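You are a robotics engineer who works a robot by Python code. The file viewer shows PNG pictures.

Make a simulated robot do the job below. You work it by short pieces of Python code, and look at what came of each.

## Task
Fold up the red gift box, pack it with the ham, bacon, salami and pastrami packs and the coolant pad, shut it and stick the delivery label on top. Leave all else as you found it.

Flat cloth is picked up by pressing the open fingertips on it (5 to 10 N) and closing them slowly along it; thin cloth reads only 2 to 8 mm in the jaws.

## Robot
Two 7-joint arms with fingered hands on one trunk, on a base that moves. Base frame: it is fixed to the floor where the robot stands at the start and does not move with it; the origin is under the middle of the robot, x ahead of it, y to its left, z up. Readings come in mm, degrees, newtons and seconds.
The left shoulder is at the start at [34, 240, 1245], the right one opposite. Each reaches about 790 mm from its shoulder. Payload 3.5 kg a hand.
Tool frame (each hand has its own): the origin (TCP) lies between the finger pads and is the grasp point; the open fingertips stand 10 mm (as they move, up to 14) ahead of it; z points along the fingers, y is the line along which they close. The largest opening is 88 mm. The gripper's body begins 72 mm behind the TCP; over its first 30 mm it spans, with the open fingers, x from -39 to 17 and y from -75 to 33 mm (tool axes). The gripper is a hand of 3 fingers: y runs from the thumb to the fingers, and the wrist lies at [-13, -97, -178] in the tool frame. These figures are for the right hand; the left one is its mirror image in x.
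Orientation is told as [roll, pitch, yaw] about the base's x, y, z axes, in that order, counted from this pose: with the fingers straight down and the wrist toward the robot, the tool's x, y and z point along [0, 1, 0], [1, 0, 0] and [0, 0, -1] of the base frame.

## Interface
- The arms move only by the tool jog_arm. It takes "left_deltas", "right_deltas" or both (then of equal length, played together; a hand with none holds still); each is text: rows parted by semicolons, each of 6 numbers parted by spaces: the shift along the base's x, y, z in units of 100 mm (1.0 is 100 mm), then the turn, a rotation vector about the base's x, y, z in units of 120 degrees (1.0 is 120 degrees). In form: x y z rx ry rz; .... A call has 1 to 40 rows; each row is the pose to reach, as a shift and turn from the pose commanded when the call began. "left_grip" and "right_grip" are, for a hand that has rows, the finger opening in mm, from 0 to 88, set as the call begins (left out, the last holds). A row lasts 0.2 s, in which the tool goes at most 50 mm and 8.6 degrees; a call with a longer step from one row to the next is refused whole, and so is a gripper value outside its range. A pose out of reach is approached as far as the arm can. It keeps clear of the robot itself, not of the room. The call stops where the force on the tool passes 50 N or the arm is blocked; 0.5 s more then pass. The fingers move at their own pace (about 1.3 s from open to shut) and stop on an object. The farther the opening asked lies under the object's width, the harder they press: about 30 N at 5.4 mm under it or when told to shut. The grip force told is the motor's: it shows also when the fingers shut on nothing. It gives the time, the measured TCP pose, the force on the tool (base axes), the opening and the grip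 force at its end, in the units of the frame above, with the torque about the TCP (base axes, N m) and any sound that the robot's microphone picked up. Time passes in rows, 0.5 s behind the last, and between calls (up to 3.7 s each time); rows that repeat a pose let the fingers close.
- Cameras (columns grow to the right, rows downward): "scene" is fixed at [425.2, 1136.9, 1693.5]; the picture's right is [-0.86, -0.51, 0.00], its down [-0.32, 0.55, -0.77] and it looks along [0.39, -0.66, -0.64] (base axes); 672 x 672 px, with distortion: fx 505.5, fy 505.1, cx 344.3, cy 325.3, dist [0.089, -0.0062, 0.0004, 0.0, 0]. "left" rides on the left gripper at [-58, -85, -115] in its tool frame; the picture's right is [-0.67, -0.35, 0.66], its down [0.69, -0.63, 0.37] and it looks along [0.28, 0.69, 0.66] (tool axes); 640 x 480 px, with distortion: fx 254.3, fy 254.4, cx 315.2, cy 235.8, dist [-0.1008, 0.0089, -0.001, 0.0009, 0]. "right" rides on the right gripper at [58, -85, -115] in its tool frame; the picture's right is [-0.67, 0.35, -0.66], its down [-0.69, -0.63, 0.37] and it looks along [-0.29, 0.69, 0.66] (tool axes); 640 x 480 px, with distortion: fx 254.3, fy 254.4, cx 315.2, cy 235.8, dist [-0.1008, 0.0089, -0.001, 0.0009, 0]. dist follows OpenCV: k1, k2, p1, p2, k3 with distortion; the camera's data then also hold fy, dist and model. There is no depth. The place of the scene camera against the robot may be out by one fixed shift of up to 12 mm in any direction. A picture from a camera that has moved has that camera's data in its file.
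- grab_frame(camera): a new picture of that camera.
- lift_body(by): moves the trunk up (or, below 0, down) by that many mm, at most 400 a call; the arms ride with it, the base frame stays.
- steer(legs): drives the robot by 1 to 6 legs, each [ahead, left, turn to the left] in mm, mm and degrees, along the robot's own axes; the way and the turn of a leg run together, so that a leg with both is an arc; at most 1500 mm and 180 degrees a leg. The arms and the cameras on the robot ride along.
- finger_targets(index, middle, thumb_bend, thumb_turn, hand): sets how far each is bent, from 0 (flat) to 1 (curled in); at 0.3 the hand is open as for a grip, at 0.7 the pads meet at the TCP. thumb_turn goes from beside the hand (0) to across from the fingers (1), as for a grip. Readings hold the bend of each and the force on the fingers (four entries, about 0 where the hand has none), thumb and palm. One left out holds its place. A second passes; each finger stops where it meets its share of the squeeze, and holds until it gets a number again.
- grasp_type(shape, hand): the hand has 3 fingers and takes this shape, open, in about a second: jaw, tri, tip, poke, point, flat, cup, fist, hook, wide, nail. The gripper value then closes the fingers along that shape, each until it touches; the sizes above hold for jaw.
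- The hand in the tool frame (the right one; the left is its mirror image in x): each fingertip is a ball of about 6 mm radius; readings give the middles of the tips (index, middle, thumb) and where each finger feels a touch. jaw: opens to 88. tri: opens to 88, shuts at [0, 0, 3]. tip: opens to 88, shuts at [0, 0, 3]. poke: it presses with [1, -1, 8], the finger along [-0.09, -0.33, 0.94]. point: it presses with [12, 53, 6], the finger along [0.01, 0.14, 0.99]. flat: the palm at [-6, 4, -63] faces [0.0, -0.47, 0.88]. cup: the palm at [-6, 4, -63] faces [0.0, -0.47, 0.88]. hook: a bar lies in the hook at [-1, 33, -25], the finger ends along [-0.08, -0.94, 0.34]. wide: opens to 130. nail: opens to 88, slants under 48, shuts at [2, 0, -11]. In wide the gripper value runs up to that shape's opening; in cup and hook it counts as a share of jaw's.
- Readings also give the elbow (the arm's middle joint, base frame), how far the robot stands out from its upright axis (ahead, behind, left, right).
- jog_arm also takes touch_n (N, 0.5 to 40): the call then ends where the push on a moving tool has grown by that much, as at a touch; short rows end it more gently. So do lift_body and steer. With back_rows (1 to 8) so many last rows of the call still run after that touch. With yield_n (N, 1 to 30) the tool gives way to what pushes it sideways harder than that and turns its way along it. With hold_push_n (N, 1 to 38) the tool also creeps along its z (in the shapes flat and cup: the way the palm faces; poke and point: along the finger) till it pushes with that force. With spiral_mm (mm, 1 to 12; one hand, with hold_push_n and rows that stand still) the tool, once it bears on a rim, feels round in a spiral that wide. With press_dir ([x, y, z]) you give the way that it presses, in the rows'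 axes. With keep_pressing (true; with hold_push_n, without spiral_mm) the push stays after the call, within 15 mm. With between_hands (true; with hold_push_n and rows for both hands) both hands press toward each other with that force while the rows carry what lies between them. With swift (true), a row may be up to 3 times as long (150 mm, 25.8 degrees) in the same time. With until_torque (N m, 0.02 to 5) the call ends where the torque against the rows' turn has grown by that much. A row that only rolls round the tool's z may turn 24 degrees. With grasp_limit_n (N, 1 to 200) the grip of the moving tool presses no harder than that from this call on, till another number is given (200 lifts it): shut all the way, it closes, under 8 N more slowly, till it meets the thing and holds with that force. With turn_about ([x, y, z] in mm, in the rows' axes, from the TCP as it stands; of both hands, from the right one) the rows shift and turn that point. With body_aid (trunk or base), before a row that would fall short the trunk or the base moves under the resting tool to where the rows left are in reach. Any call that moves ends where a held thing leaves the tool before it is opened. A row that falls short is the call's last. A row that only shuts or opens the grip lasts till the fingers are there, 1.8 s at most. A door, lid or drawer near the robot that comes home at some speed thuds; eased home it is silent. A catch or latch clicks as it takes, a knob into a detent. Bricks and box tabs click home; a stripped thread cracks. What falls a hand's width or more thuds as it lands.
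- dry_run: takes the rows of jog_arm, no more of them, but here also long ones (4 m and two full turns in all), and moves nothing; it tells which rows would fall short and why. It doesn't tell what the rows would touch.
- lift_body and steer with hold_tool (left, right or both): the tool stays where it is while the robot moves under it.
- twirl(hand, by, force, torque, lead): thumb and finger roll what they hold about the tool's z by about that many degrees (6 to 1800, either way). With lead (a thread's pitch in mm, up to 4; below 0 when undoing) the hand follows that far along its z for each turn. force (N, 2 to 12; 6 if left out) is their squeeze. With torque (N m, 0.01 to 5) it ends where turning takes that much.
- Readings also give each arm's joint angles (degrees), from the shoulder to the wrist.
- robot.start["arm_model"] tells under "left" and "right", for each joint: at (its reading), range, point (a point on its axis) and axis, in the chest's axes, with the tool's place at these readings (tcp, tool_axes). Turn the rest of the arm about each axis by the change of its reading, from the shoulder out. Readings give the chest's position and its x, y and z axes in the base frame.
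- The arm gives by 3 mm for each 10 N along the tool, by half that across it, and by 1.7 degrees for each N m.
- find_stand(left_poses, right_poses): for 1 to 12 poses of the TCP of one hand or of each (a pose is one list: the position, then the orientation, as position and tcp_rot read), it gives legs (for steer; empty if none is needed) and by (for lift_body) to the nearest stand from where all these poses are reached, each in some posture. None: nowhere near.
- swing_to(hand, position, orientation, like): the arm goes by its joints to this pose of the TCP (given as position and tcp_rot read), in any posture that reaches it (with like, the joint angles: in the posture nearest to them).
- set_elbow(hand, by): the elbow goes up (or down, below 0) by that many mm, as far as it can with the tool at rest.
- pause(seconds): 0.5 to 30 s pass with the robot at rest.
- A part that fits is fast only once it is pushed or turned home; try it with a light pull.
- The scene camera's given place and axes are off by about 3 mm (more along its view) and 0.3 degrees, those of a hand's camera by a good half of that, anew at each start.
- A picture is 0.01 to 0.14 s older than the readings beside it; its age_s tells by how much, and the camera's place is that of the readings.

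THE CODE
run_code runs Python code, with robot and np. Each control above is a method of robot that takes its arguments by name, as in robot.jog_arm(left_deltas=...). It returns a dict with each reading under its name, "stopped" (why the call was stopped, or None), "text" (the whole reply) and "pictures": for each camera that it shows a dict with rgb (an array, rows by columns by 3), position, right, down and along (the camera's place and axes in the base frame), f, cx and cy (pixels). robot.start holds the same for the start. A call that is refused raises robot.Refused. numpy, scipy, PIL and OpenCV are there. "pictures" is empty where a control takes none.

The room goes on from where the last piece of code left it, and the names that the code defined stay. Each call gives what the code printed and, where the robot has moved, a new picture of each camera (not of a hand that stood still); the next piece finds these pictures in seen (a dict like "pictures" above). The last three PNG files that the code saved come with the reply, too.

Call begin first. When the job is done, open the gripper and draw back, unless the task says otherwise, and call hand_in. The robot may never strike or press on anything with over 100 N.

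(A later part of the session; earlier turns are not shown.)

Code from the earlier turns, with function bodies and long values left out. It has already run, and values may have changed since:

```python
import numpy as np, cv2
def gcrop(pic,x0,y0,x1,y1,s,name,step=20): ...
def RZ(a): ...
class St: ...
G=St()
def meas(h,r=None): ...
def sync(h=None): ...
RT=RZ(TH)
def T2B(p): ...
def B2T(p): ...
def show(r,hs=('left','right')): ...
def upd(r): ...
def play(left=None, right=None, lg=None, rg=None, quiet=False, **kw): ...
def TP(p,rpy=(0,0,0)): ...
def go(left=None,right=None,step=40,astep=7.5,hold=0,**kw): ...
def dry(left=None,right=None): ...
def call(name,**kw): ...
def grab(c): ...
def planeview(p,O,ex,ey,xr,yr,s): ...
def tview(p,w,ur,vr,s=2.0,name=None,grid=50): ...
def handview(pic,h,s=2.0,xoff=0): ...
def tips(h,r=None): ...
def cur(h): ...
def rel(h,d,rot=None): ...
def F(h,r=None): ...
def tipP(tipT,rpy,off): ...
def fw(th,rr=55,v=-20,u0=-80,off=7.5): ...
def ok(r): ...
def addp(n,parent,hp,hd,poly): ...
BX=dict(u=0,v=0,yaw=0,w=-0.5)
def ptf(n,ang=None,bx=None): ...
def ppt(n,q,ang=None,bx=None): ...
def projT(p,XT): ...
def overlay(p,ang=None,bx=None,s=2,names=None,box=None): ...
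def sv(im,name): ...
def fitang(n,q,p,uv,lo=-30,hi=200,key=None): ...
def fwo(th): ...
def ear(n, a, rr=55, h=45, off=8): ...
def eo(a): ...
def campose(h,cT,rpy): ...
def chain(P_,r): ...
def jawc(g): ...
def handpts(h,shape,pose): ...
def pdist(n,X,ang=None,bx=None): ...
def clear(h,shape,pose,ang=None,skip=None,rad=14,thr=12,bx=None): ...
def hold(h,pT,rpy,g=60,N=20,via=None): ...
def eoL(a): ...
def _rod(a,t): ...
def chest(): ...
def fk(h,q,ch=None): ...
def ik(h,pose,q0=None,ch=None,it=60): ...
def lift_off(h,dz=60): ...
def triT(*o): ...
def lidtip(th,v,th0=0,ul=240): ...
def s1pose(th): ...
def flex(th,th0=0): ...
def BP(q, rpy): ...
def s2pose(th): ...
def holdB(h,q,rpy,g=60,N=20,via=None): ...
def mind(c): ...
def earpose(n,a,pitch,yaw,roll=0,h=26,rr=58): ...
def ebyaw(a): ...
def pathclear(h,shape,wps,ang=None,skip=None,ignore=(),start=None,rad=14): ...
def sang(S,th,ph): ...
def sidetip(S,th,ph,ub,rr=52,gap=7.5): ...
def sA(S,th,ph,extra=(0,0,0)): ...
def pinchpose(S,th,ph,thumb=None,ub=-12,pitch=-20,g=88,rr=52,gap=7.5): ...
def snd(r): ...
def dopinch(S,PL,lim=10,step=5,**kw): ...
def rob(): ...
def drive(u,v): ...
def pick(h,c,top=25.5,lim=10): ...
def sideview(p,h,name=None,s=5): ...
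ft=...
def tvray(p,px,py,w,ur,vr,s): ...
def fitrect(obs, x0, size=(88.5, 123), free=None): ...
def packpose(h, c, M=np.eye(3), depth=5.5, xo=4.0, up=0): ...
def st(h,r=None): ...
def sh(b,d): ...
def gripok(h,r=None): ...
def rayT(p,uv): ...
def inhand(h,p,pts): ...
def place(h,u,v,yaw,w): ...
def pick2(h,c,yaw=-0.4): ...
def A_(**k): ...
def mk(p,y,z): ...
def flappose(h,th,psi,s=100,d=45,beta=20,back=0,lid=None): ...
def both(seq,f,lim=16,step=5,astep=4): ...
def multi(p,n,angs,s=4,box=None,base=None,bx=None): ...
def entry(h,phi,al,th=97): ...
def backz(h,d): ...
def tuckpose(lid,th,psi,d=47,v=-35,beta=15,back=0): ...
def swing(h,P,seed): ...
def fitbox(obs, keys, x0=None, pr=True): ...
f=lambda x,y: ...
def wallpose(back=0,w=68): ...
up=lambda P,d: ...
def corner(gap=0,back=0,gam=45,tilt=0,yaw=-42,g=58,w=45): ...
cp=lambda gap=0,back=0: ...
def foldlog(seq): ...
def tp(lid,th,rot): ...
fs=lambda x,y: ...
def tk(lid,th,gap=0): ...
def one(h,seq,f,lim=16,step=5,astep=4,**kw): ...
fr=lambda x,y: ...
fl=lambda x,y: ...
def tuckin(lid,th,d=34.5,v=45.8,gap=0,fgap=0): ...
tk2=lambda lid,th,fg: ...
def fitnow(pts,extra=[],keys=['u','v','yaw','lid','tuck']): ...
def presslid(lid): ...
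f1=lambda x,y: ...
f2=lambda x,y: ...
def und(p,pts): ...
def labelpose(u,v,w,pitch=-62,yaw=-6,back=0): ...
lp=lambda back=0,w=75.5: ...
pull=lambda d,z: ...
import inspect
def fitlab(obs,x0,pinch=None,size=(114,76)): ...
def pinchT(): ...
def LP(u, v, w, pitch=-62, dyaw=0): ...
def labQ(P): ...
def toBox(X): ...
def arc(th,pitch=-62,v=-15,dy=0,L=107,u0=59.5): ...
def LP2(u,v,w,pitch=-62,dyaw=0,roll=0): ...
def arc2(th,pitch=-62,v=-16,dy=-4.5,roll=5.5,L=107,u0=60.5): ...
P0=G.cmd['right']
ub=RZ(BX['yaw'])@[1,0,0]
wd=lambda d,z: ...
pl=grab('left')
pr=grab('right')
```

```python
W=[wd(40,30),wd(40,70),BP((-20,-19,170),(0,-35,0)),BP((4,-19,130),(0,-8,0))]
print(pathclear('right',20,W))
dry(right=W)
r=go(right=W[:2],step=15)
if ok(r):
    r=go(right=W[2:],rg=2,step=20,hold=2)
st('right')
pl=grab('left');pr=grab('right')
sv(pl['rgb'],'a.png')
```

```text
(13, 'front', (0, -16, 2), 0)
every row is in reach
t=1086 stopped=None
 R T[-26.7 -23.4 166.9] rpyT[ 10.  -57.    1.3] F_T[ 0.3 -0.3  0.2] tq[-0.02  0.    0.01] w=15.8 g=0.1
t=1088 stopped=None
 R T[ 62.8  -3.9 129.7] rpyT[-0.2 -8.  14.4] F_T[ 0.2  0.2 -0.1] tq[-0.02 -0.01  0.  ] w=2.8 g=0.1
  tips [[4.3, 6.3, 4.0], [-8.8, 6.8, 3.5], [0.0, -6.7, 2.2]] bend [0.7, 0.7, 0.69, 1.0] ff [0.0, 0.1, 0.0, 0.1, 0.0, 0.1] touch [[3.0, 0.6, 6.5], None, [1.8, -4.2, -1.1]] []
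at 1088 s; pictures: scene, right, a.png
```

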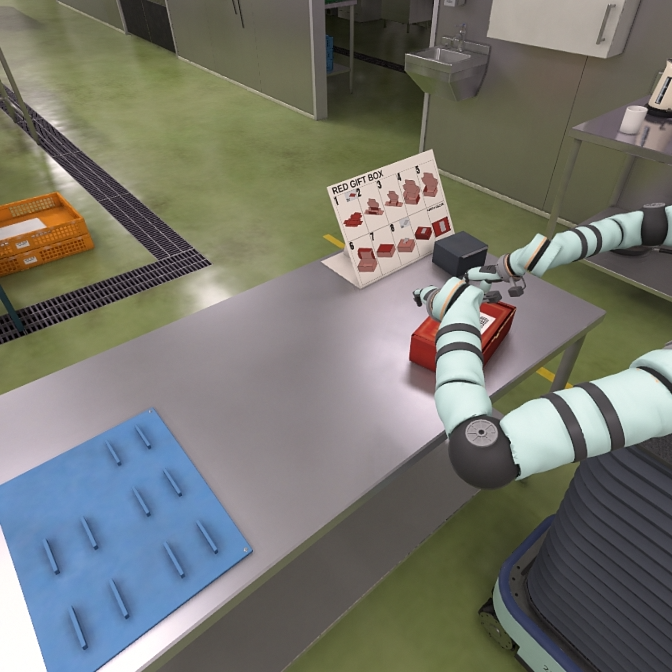

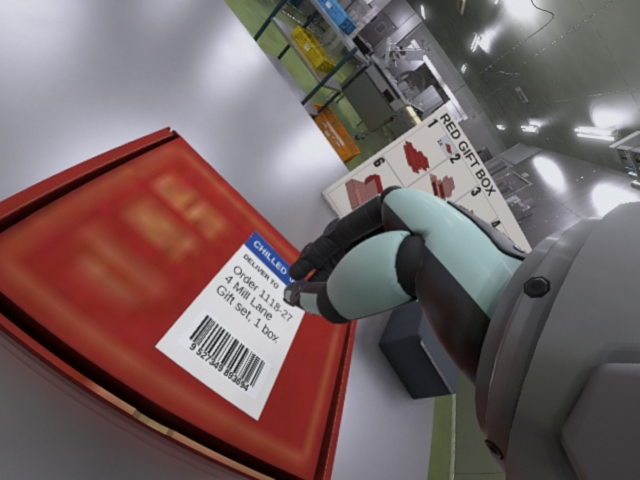

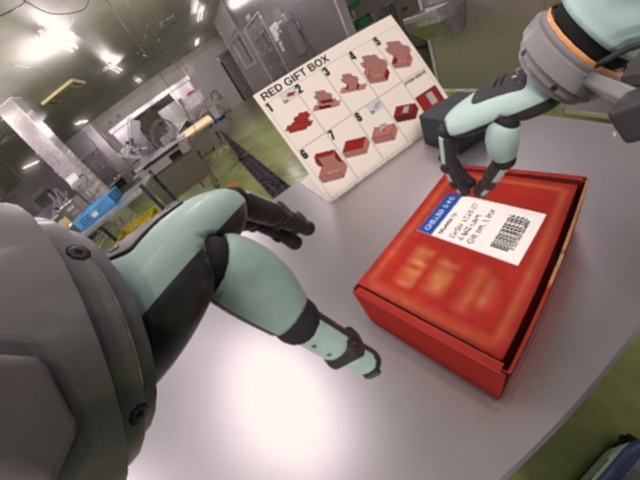

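```python
def press(u,v,N=10,hold=6,top=102):
    r=go(right=BP((u,v,top),(0,0,0)),step=20,quiet=True)
    if not ok(r): print('move fail',r['stopped']);return False
    r=go(right=BP((u,v,76),(0,0,0)),step=3,touch_n=4,quiet=True)
    w0=B2T(meas('right')[0])[2];f0=F('right',r);s0=r['stopped'];sync()
    r=go(right=G.cmd['right'],hold=hold,hold_push_n=N,quiet=True)
    print((u,v),'touch w',round(w0,1),f0,s0,'| press w',round(B2T(meas('right')[0])[2],1),'F',F('right',r),r['right_finger forces'],r['stopped'],snd(r))
    sync()
    r=go(right=BP((u,v,top),(0,0,0)),step=8,quiet=True)
    if snd(r): print('   ',snd(r))
    return ok(r)
dry(right=[BP((4,-19,102),(0,0,0)),BP((48,-45,85),(0,0,0)),BP((-40,8,85),(0,0,0))])
press(4,-19)
pl=grab('left');gcrop(pl,340,130,620,410,3,'a.png',20)
```

```text
every row is in reach
(4, -19) touch w 86.6 [-0.7  0.5  0.4] stopped in row 7 (right hand): the force on the tool changed by as much as was asked; the commanded pose now lies on the row's line, as far along as the tool got | press w 86.5 F [1.3 0.5 8.1] [7.8, 0.4, 0.0, 0.1, 0.4, 0.1] None []
at 1094 s; pictures: scene, right, a.png
```

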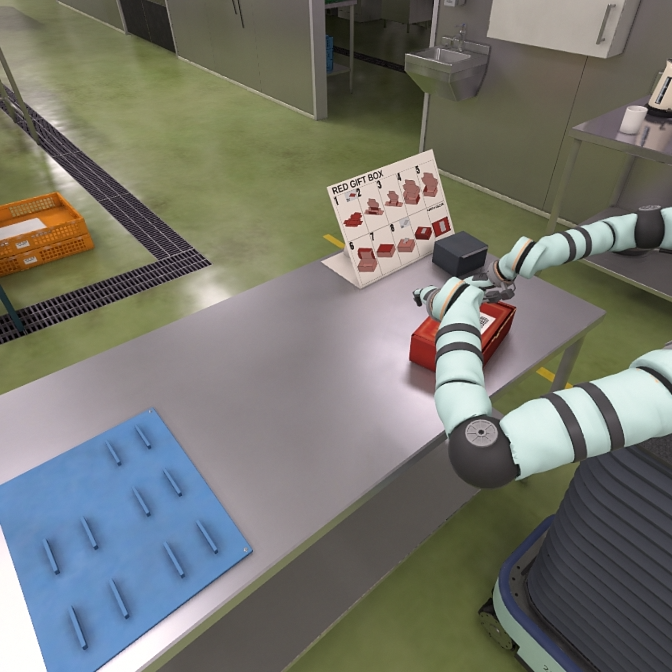

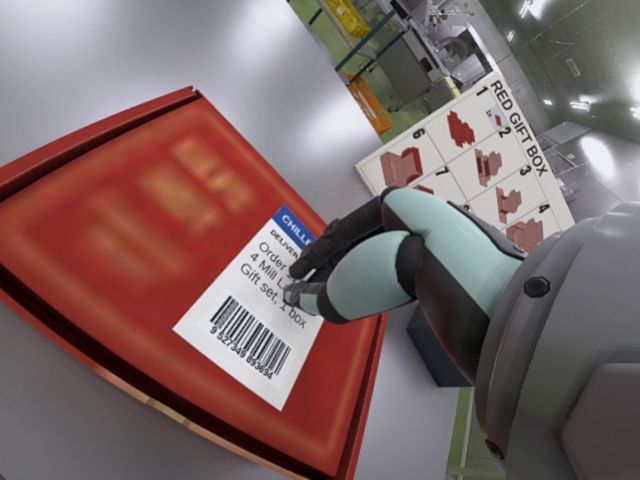

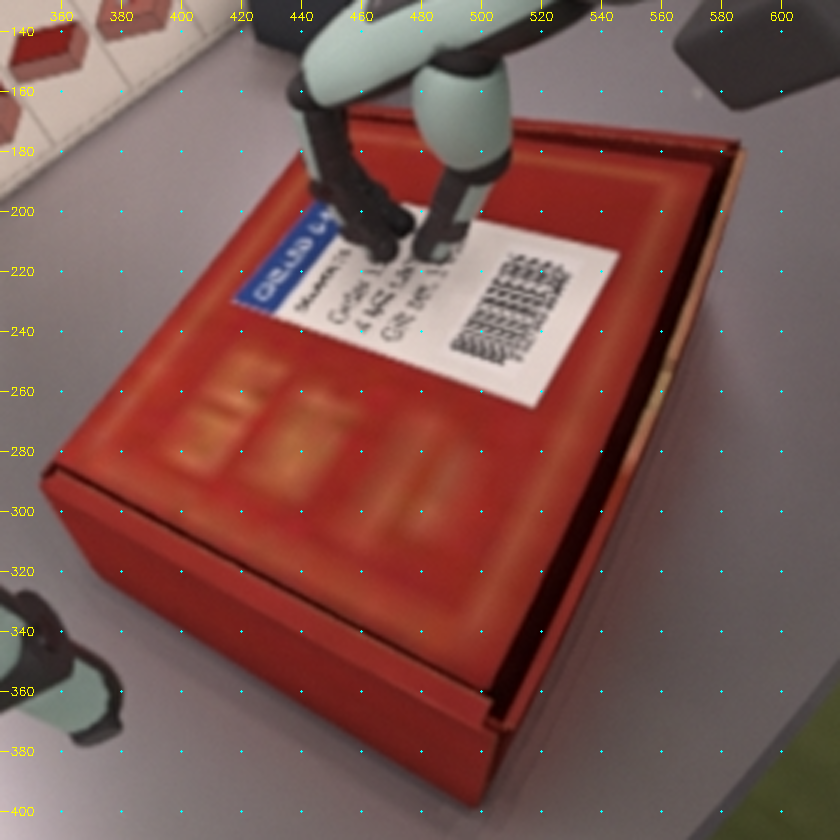

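```python
def press(u,v,N=11,hold=7,top=98):
    r=go(right=BP((u,v,top),(0,0,0)),step=20,quiet=True)
    if not ok(r): print('move fail',r['stopped']);return False
    r=go(right=BP((u,v,78),(0,0,0)),step=3,touch_n=4,quiet=True)
    w0=B2T(meas('right')[0])[2];s0=bool(r['stopped']);sync()
    r=go(right=G.cmd['right'],hold=hold,hold_push_n=N,quiet=True)
    print((u,v),'touch w',round(w0,1),s0,'| press w',round(B2T(meas('right')[0])[2],1),'F',F('right',r),r['right_finger forces'],r['stopped'],snd(r))
    w1=B2T(meas('right')[0])[2]
    sync()
    r=go(right=BP((u,v,top),(0,0,0)),step=8,quiet=True)
    if snd(r): print('   ',snd(r))
    return ok(r) and w1>80
pts=[(20,-19),(51,-19),(51,9),(20,9),(-12,9),(-43,9),(-43,-19),(-12,-19),(-12,-47),(-43,-47),(20,-47),(51,-47)]
for (a,b) in pts:
    if not press(round(a-6.3),round(b-4.3)): print('stop');break
r=go(right=BP((-10,-19,140),(0,0,0)),step=20)
pl=grab('left');gcrop(pl,340,130,620,410,3,'a.png',20)
```

```text
(14, -23) touch w 87.7 True | press w 86.8 F [ 1.5 -0.1 12.1] [3.7, 3.2, 0.0, 0.1, 5.2, 0.0] None []
(45, -23) touch w 89.3 True | press w 87.6 F [-0.  -1.2 10.8] [1.3, 1.5, 0.0, 0.0, 8.8, 0.1] None []
(45, 5) touch w 88.1 True | press w 87.6 F [ 1.1 -0.5 10. ] [8.7, 0.4, 0.0, 0.0, 1.3, 0.0] None []
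(14, 5) touch w 87.9 True | press w 86.9 F [ 0.5  0.6 11.2] [9.3, 0.3, 0.0, 0.0, 0.8, 0.0] None []
(-18, 5) touch w 87.0 True | press w 86.8 F [ 1.6  0.  11.2] [9.5, 1.4, 0.0, 0.1, 0.1, 0.1] None []
(-49, 5) touch w 84.2 True | press w 84.8 F [ 0.8 -1.   9.5] [9.8, 0.3, 0.1, 0.0, 0.4, 0.1] None []
(-49, -23) touch w 85.1 True | press w 83.9 F [ 1.4 -1.  10.1] [11.1, 0.0, 0.0, 0.1, 0.1, 0.1] None []
(-18, -23) touch w 86.8 True | press w 87.9 F [ 1.4  0.4 11.3] [10.0, 0.0, 0.1, 0.1, 0.6, 0.0] None []
(-18, -51) touch w 87.1 True | press w 86.3 F [ 0.9 -1.  10.8] [9.5, 0.9, 0.0, 0.0, 0.0, 0.0] None []
(-49, -51) touch w 85.1 True | press w 85.2 F [ 2.2 -1.7 10.9] [11.0, 0.0, 0.0, 0.1, 0.0, 0.0] None []
(14, -51) touch w 86.8 True | press w 86.8 F [ 1.  -0.9 10.7] [10.1, 0.0, 0.0, 0.0, 0.0, 0.1] None []
(45, -51) touch w 89.8 True | press w 86.7 F [ 0.7  0.1 11.3] [7.9, 1.5, 0.0, 0.0, 1.4, 0.0] None []
t=1157 stopped=None
 R T[ 48.9  -9.  137.6] rpyT[ 0.   0.2 14.4] F_T[0.1 0.  0. ] tq[-0.01  0.01  0.01] w=1.4 g=0.1
at 1157 s; pictures: scene, right, a.png
```

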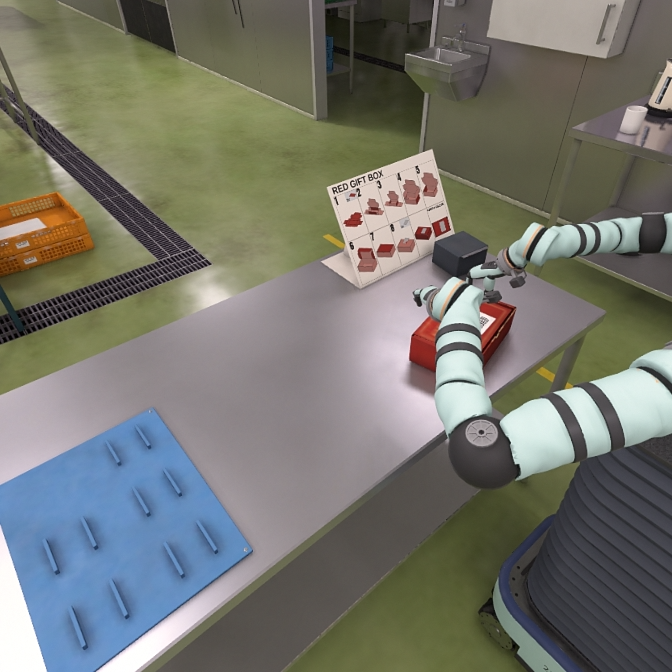

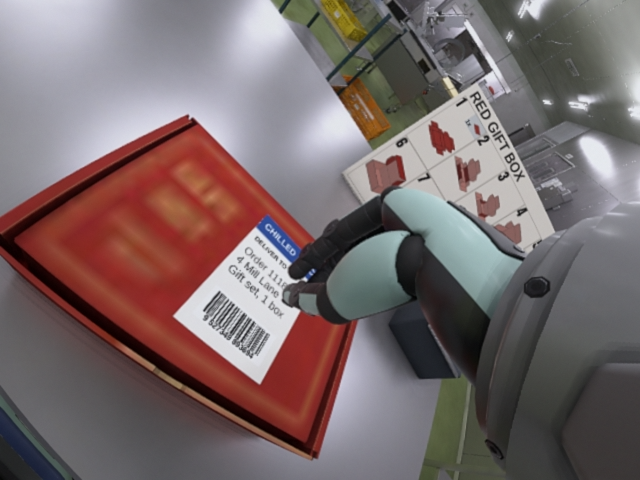

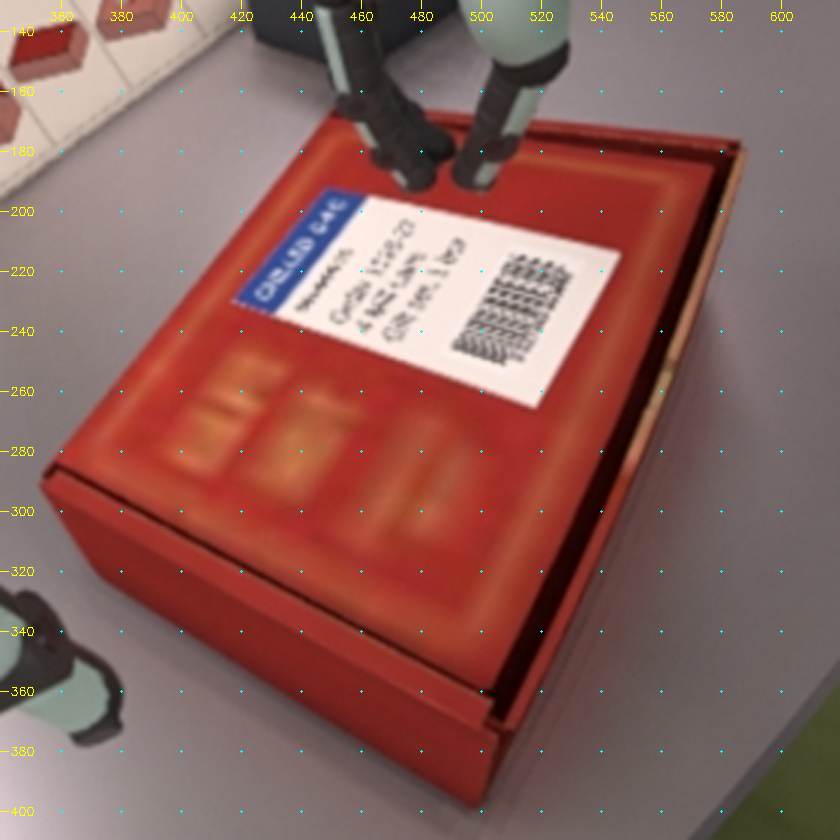

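```python
pl0=pl
def rub(u0,u1,v,N=5,top=98):
    r=go(right=BP((u0,v,top),(0,0,0)),step=20,quiet=True)
    r=go(right=BP((u0,v,78),(0,0,0)),step=3,touch_n=3,quiet=True); sync()
    r=go(right=G.cmd['right'],hold=3,hold_push_n=N,quiet=True); sync()
    w=cur('right')[0][2]
    r=go(right=BP((u1,v,w),(0,0,0)),step=4,hold_push_n=N,quiet=True)
    print((u0,u1,v),'end',toBox(B2T(meas('right')[0]))[0],'F',F('right',r),r['right_finger forces'],r['stopped'],snd(r)); sync()
    good=ok(r)
    r=go(right=BP((u1,v,top),(0,0,0)),step=8,quiet=True)
    return good and ok(r)
rub(10,-15,-23)
r=go(right=BP((-10,-19,140),(0,0,0)),step=20,quiet=True)
pl=grab('left')
d=np.abs(pl['rgb'].astype(int)-pl0['rgb'].astype(int)).clip(0,255).astype(np.uint8)
gcrop(pl,340,130,620,410,3,'a.png',20);gcrop((d.astype(int)*3).clip(0,255).astype(np.uint8),340,130,620,410,3,'b.png',20)
```

```text
(10, -15, -23) end [-14.9 -23.9  87.2] F [1.2 0.2 4.3] [2.8, 0.8, 0.0, 0.0, 0.6, 0.0] None []
at 1165 s; pictures: scene, a.png, b.png
```

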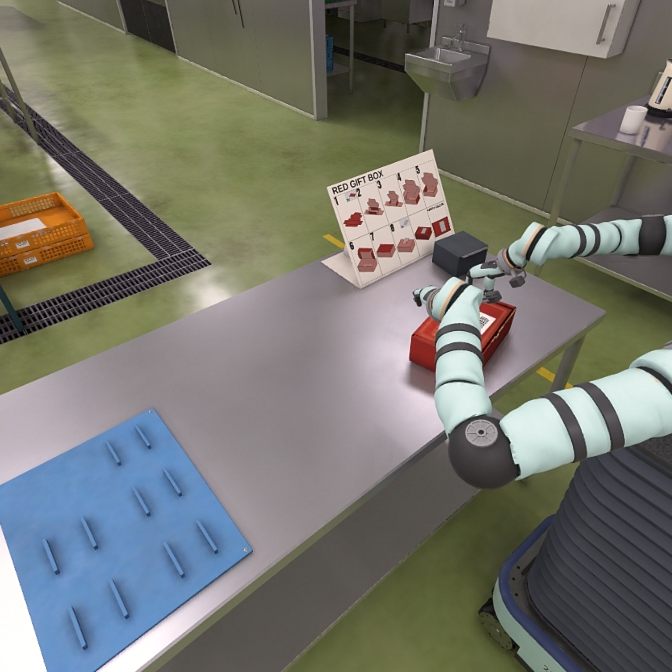

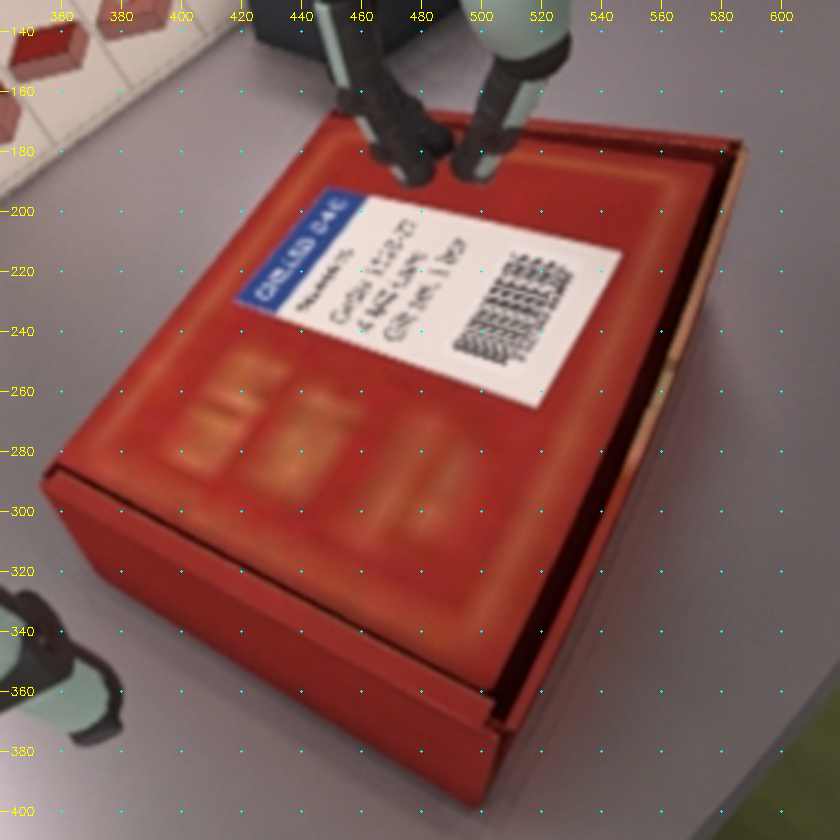

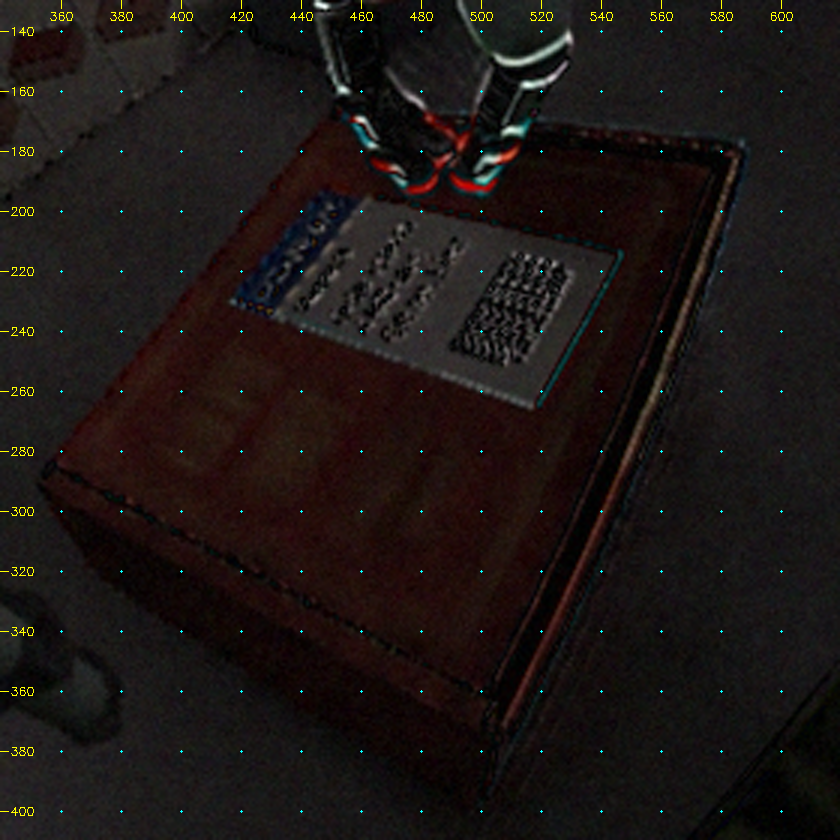

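```python
for (a,b,v) in [(-48,47,-22),(47,-48,-7),(-48,47,8),(47,-48,-36),(-48,47,-50)]:
    if not rub(a,b,v,N=6): break
r=go(right=BP((-10,-19,140),(0,0,0)),step=20,quiet=True)
pl=grab('left')
gcrop(pl,340,130,620,410,3,'a.png',20)
```

```text
(-48, 47, -22) end [ 46.6 -22.6  87.8] F [-2.9 -0.9  6.8] [6.7, 0.0, 0.1, 0.1, 0.1, 0.1] None []
(47, -48, -7) end [-46.8  -7.   85.5] F [1.2 0.8 5.5] [5.5, 0.0, 0.1, 0.0, 0.0, 0.0] None []
(-48, 47, 8) end [45.4  8.4 86.9] F [-1.2 -1.5  6.2] [4.0, 2.7, 0.0, 0.0, 0.1, 0.0] None []
(47, -48, -36) end [-50.2 -35.7  84.7] F [1.7 0.2 4. ] [0.6, 2.9, 0.0, 0.0, 0.1, 0.0] None []
(-48, 47, -50) end [ 46.  -50.3  87.6] F [-2.1 -0.2  6.4] [4.7, 1.9, 0.1, 0.1, 0.4, 0.0] None []
at 1214 s; pictures: scene, a.png
```

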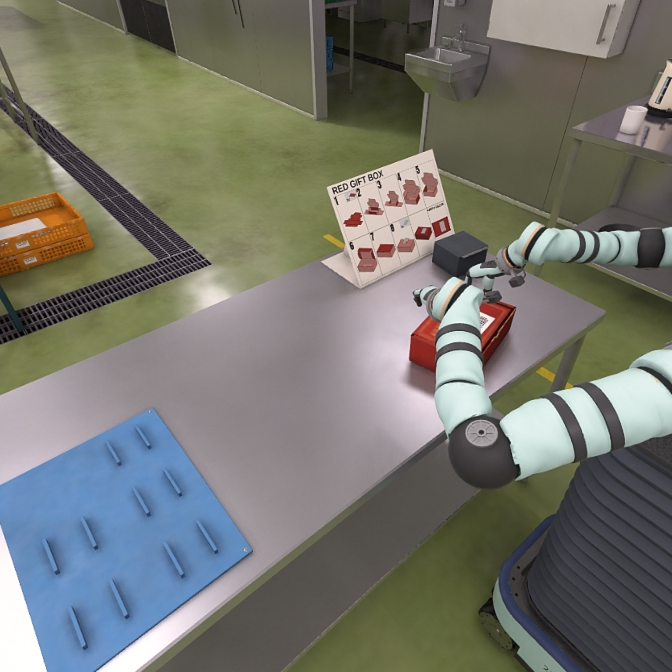

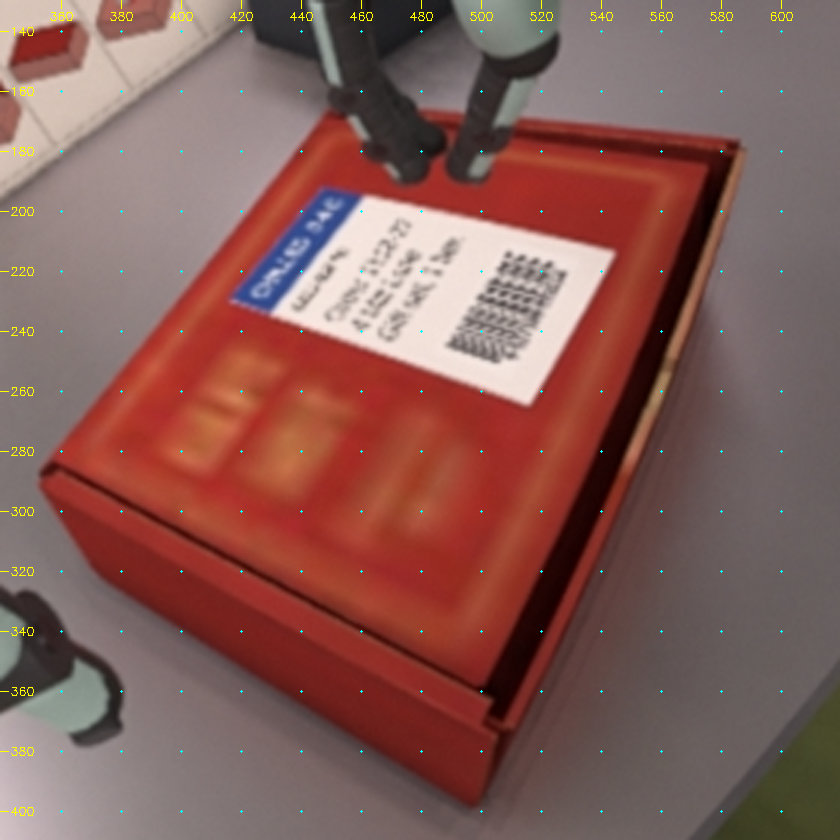

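```python
rub(40,-40,-10,N=8)
r=go(right=BP((-10,-19,150),(0,0,0)),step=20,quiet=True)
pl=grab('left')
gcrop(pl,340,130,620,410,3,'a.png',20)
pr=grab('right');sv(overlay(pr,names=['lid','front','sideL','sideR','back']),'b.png')
```

```text
(40, -40, -10) end [-38.7 -10.3  85.8] F [3.7 1.9 7.7] [8.3, 0.0, 0.1, 0.1, 0.1, 0.0] None []
at 1225 s; pictures: scene, right, a.png, b.png
```

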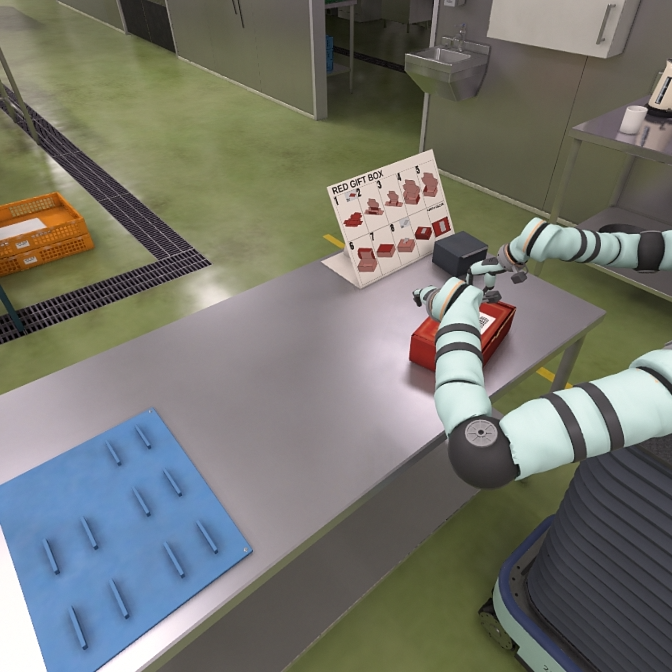

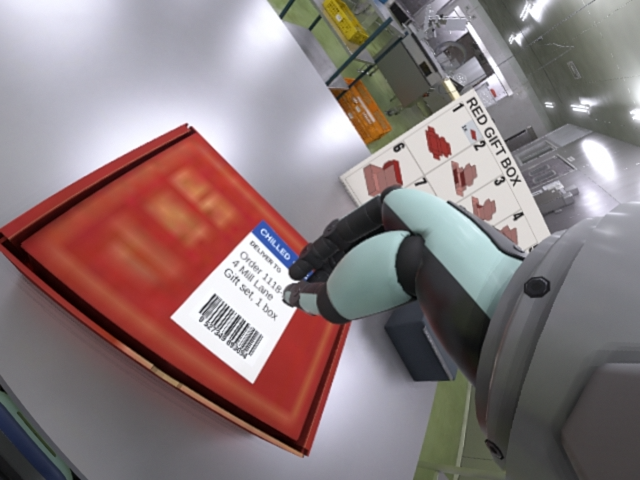

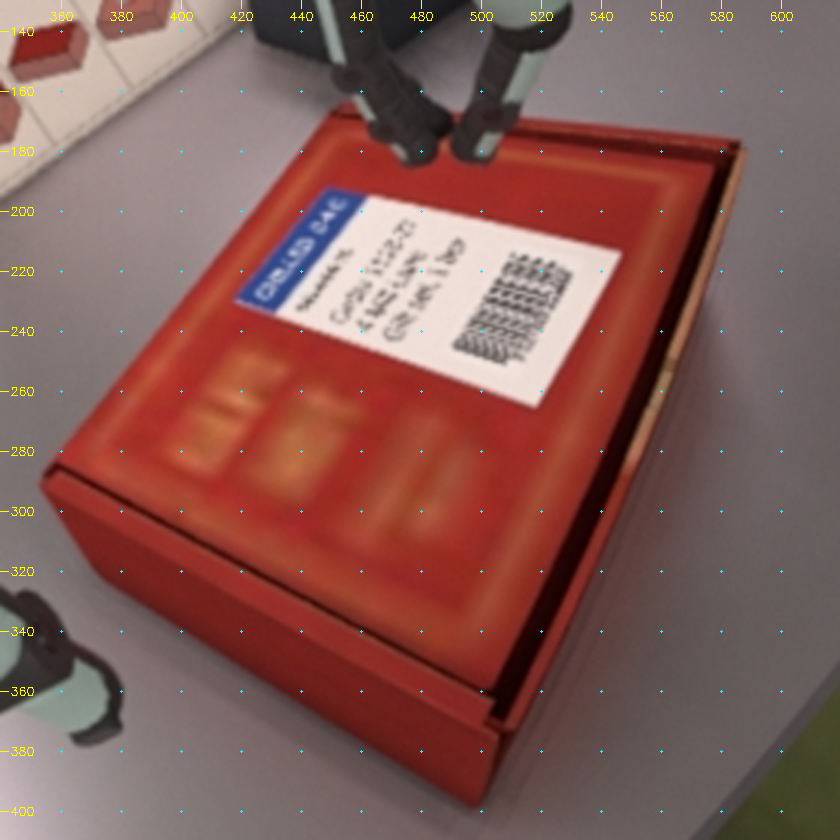

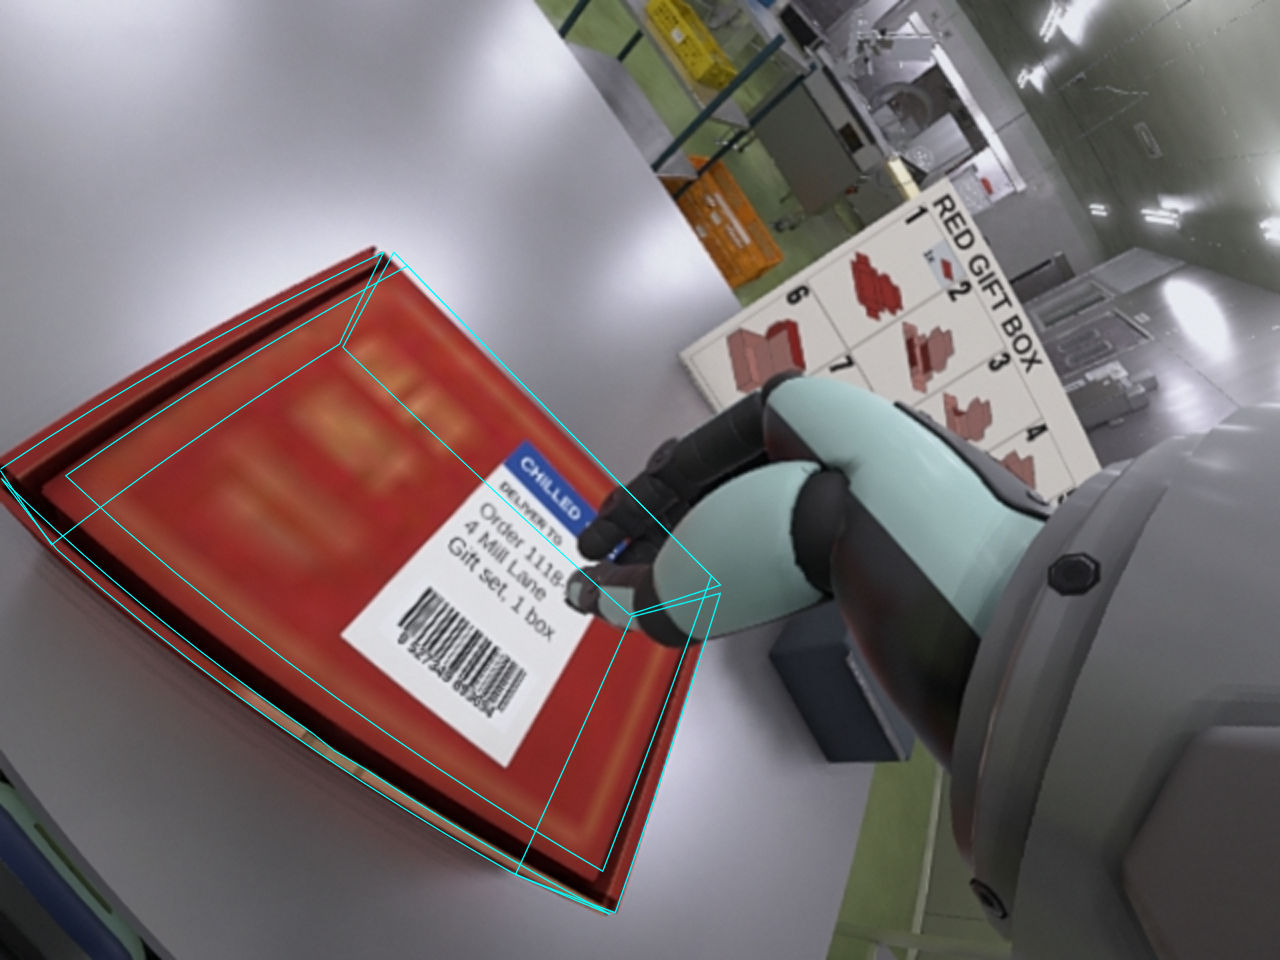

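```python
WR=[BP((-15,-25,220),(0,0,0)),TP((-30,-200,240),(20,-10,10))]
WL=[TP((-20,270,260),(-20,-10,-10))]
dry(right=WR);dry(left=WL)
r=go(right=WR[0],step=20,quiet=True)
r=go(right=WR[1],left=WL[0],rg=88,lg=88,step=25,hold=2)
r=call('pause',seconds=10)
pl=grab('left');pr=grab('right');ps=grab('scene')
sv(cv2.resize(pl['rgb'],None,fx=1.6,fy=1.6,interpolation=cv2.INTER_CUBIC),'a.png');sv(cv2.resize(pr['rgb'],None,fx=1.6,fy=1.6,interpolation=cv2.INTER_CUBIC),'b.png')
s0=robot.start['pictures']['scene']['rgb']
sv(np.hstack([s0,ps['rgb']]),'c.png')
```

```text
every row is in reach
every row is in reach
t=1229 stopped=None
 L T[-19.2 268.8 260.1] rpyT[-20.1 -10.   -9.9] F_T[ 0.  -0.1  0. ] tq[-0.02  0.    0.  ] w=85.4 g=0.0
 R T[ -31.7 -202.1  238.1] rpyT[19.6 -9.8 10.6] F_T[0.3 1.  0.4] tq[ 0.02  0.01 -0.01] w=81.1 g=0.1
t=1239 stopped=None
 L T[-19.2 268.8 260. ] rpyT[-20.1 -10.   -9.8] F_T[-0.8 -0.8  0.5] tq[0.   0.02 0.03] w=85.4 g=0.2
 R T[ -31.9 -201.7  237.6] rpyT[19.6 -9.8 10.6] F_T[ 1.1  0.7 -0.1] tq[-0.    0.01  0.04] w=81.1 g=0.1
at 1239 s; pictures: scene, right, left, a.png, b.png, c.png
```

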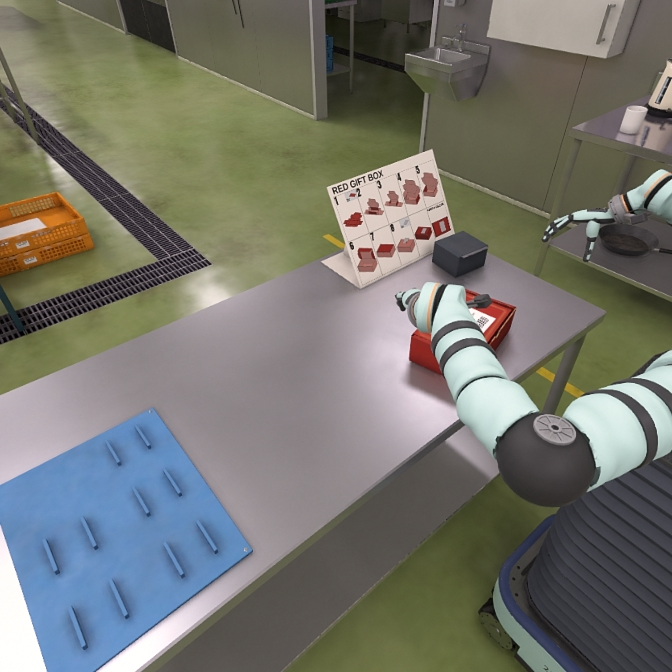

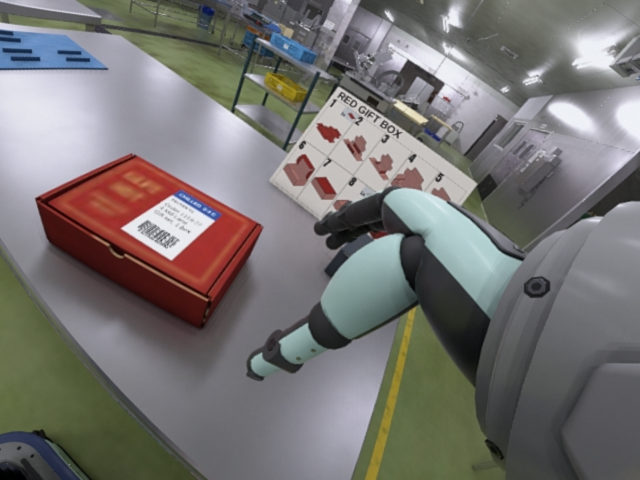

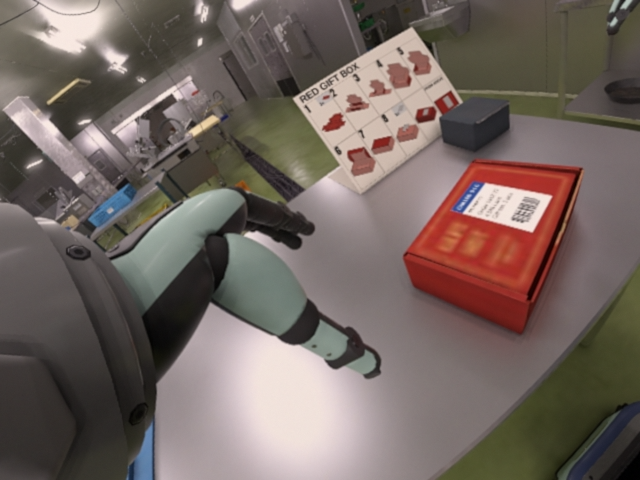

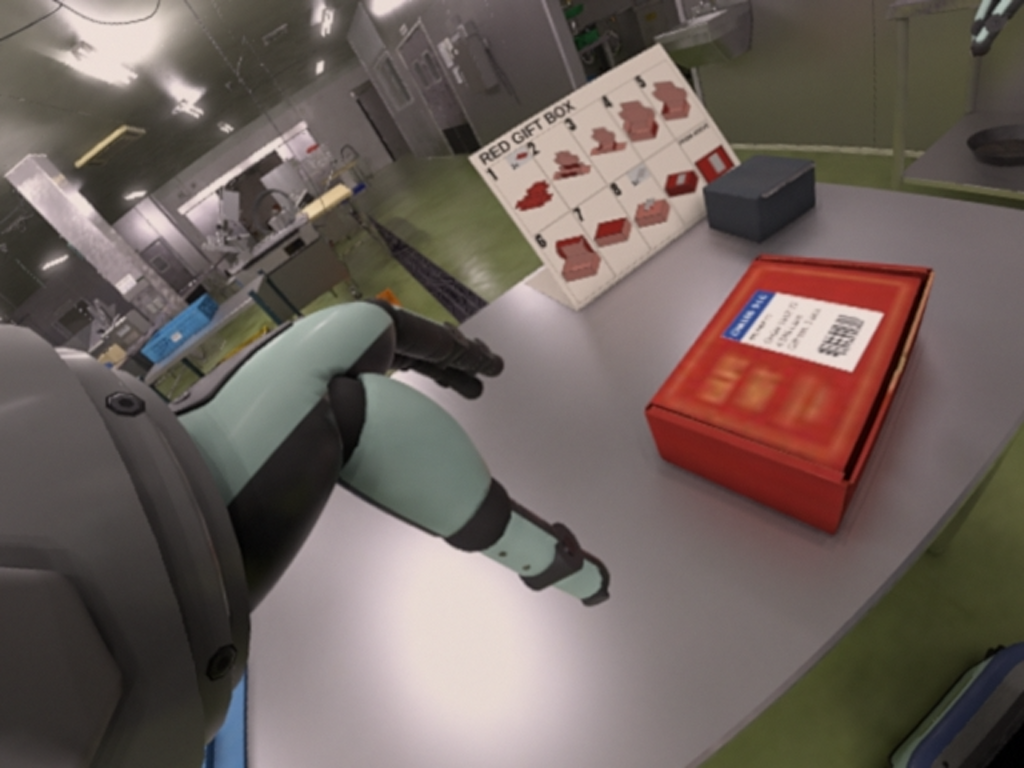

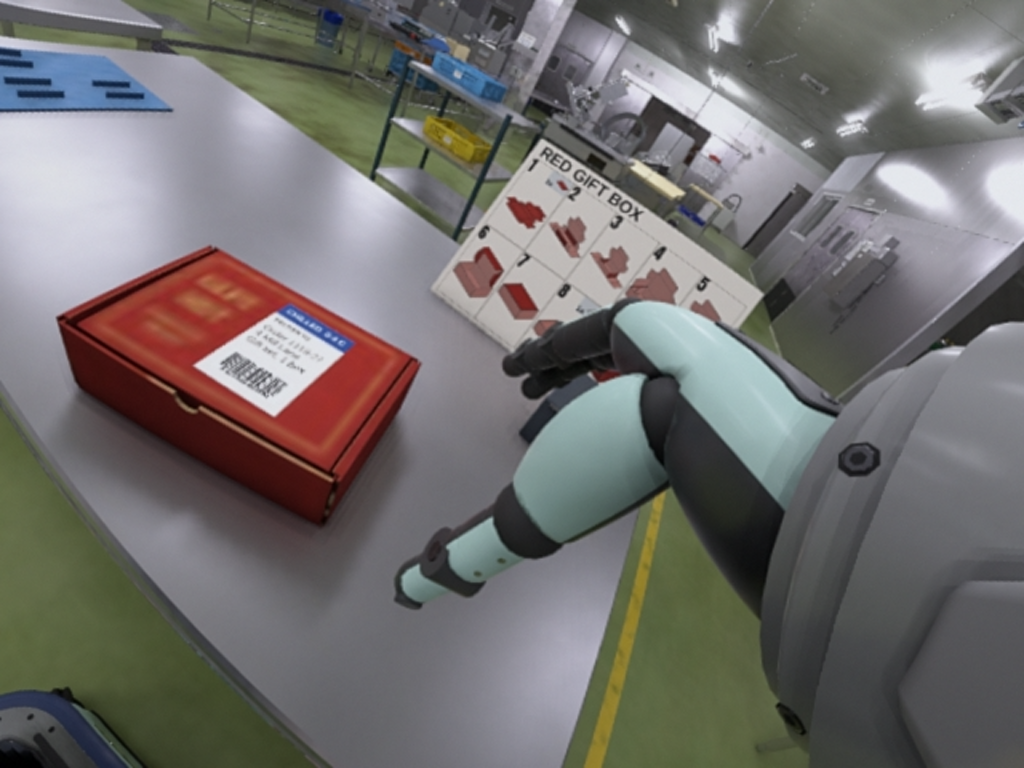

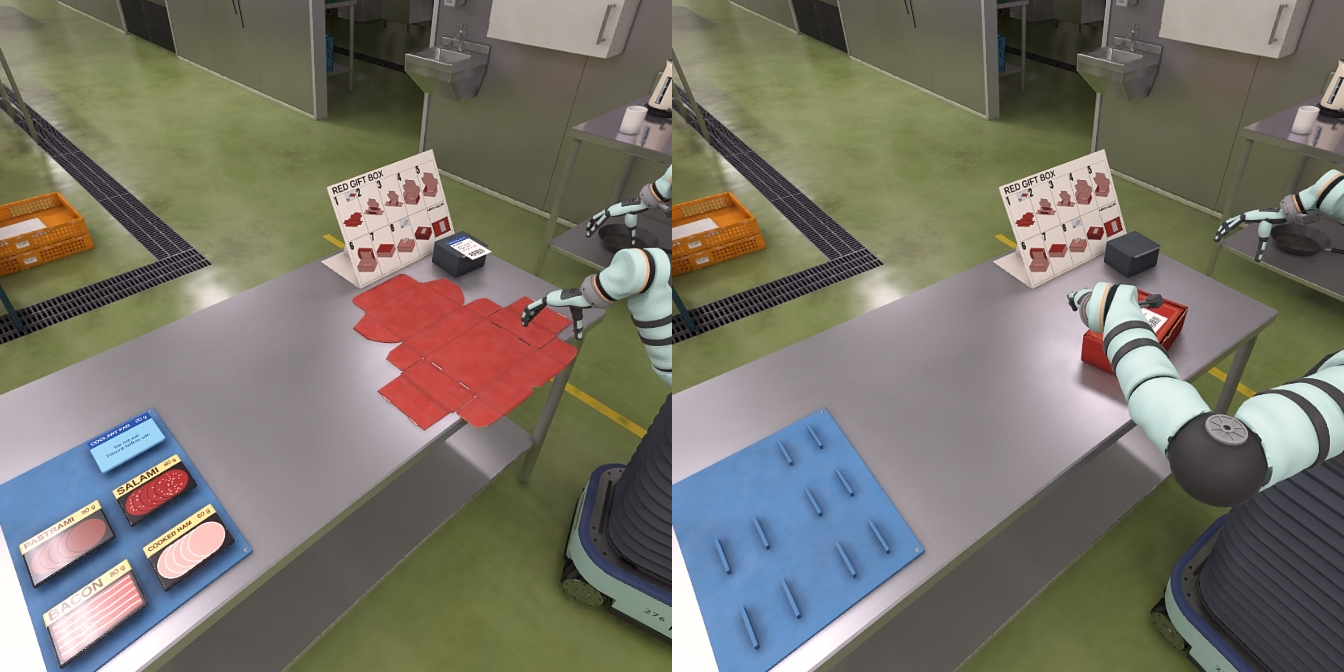

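Request:
hand_in()

```text
Handed in.
```

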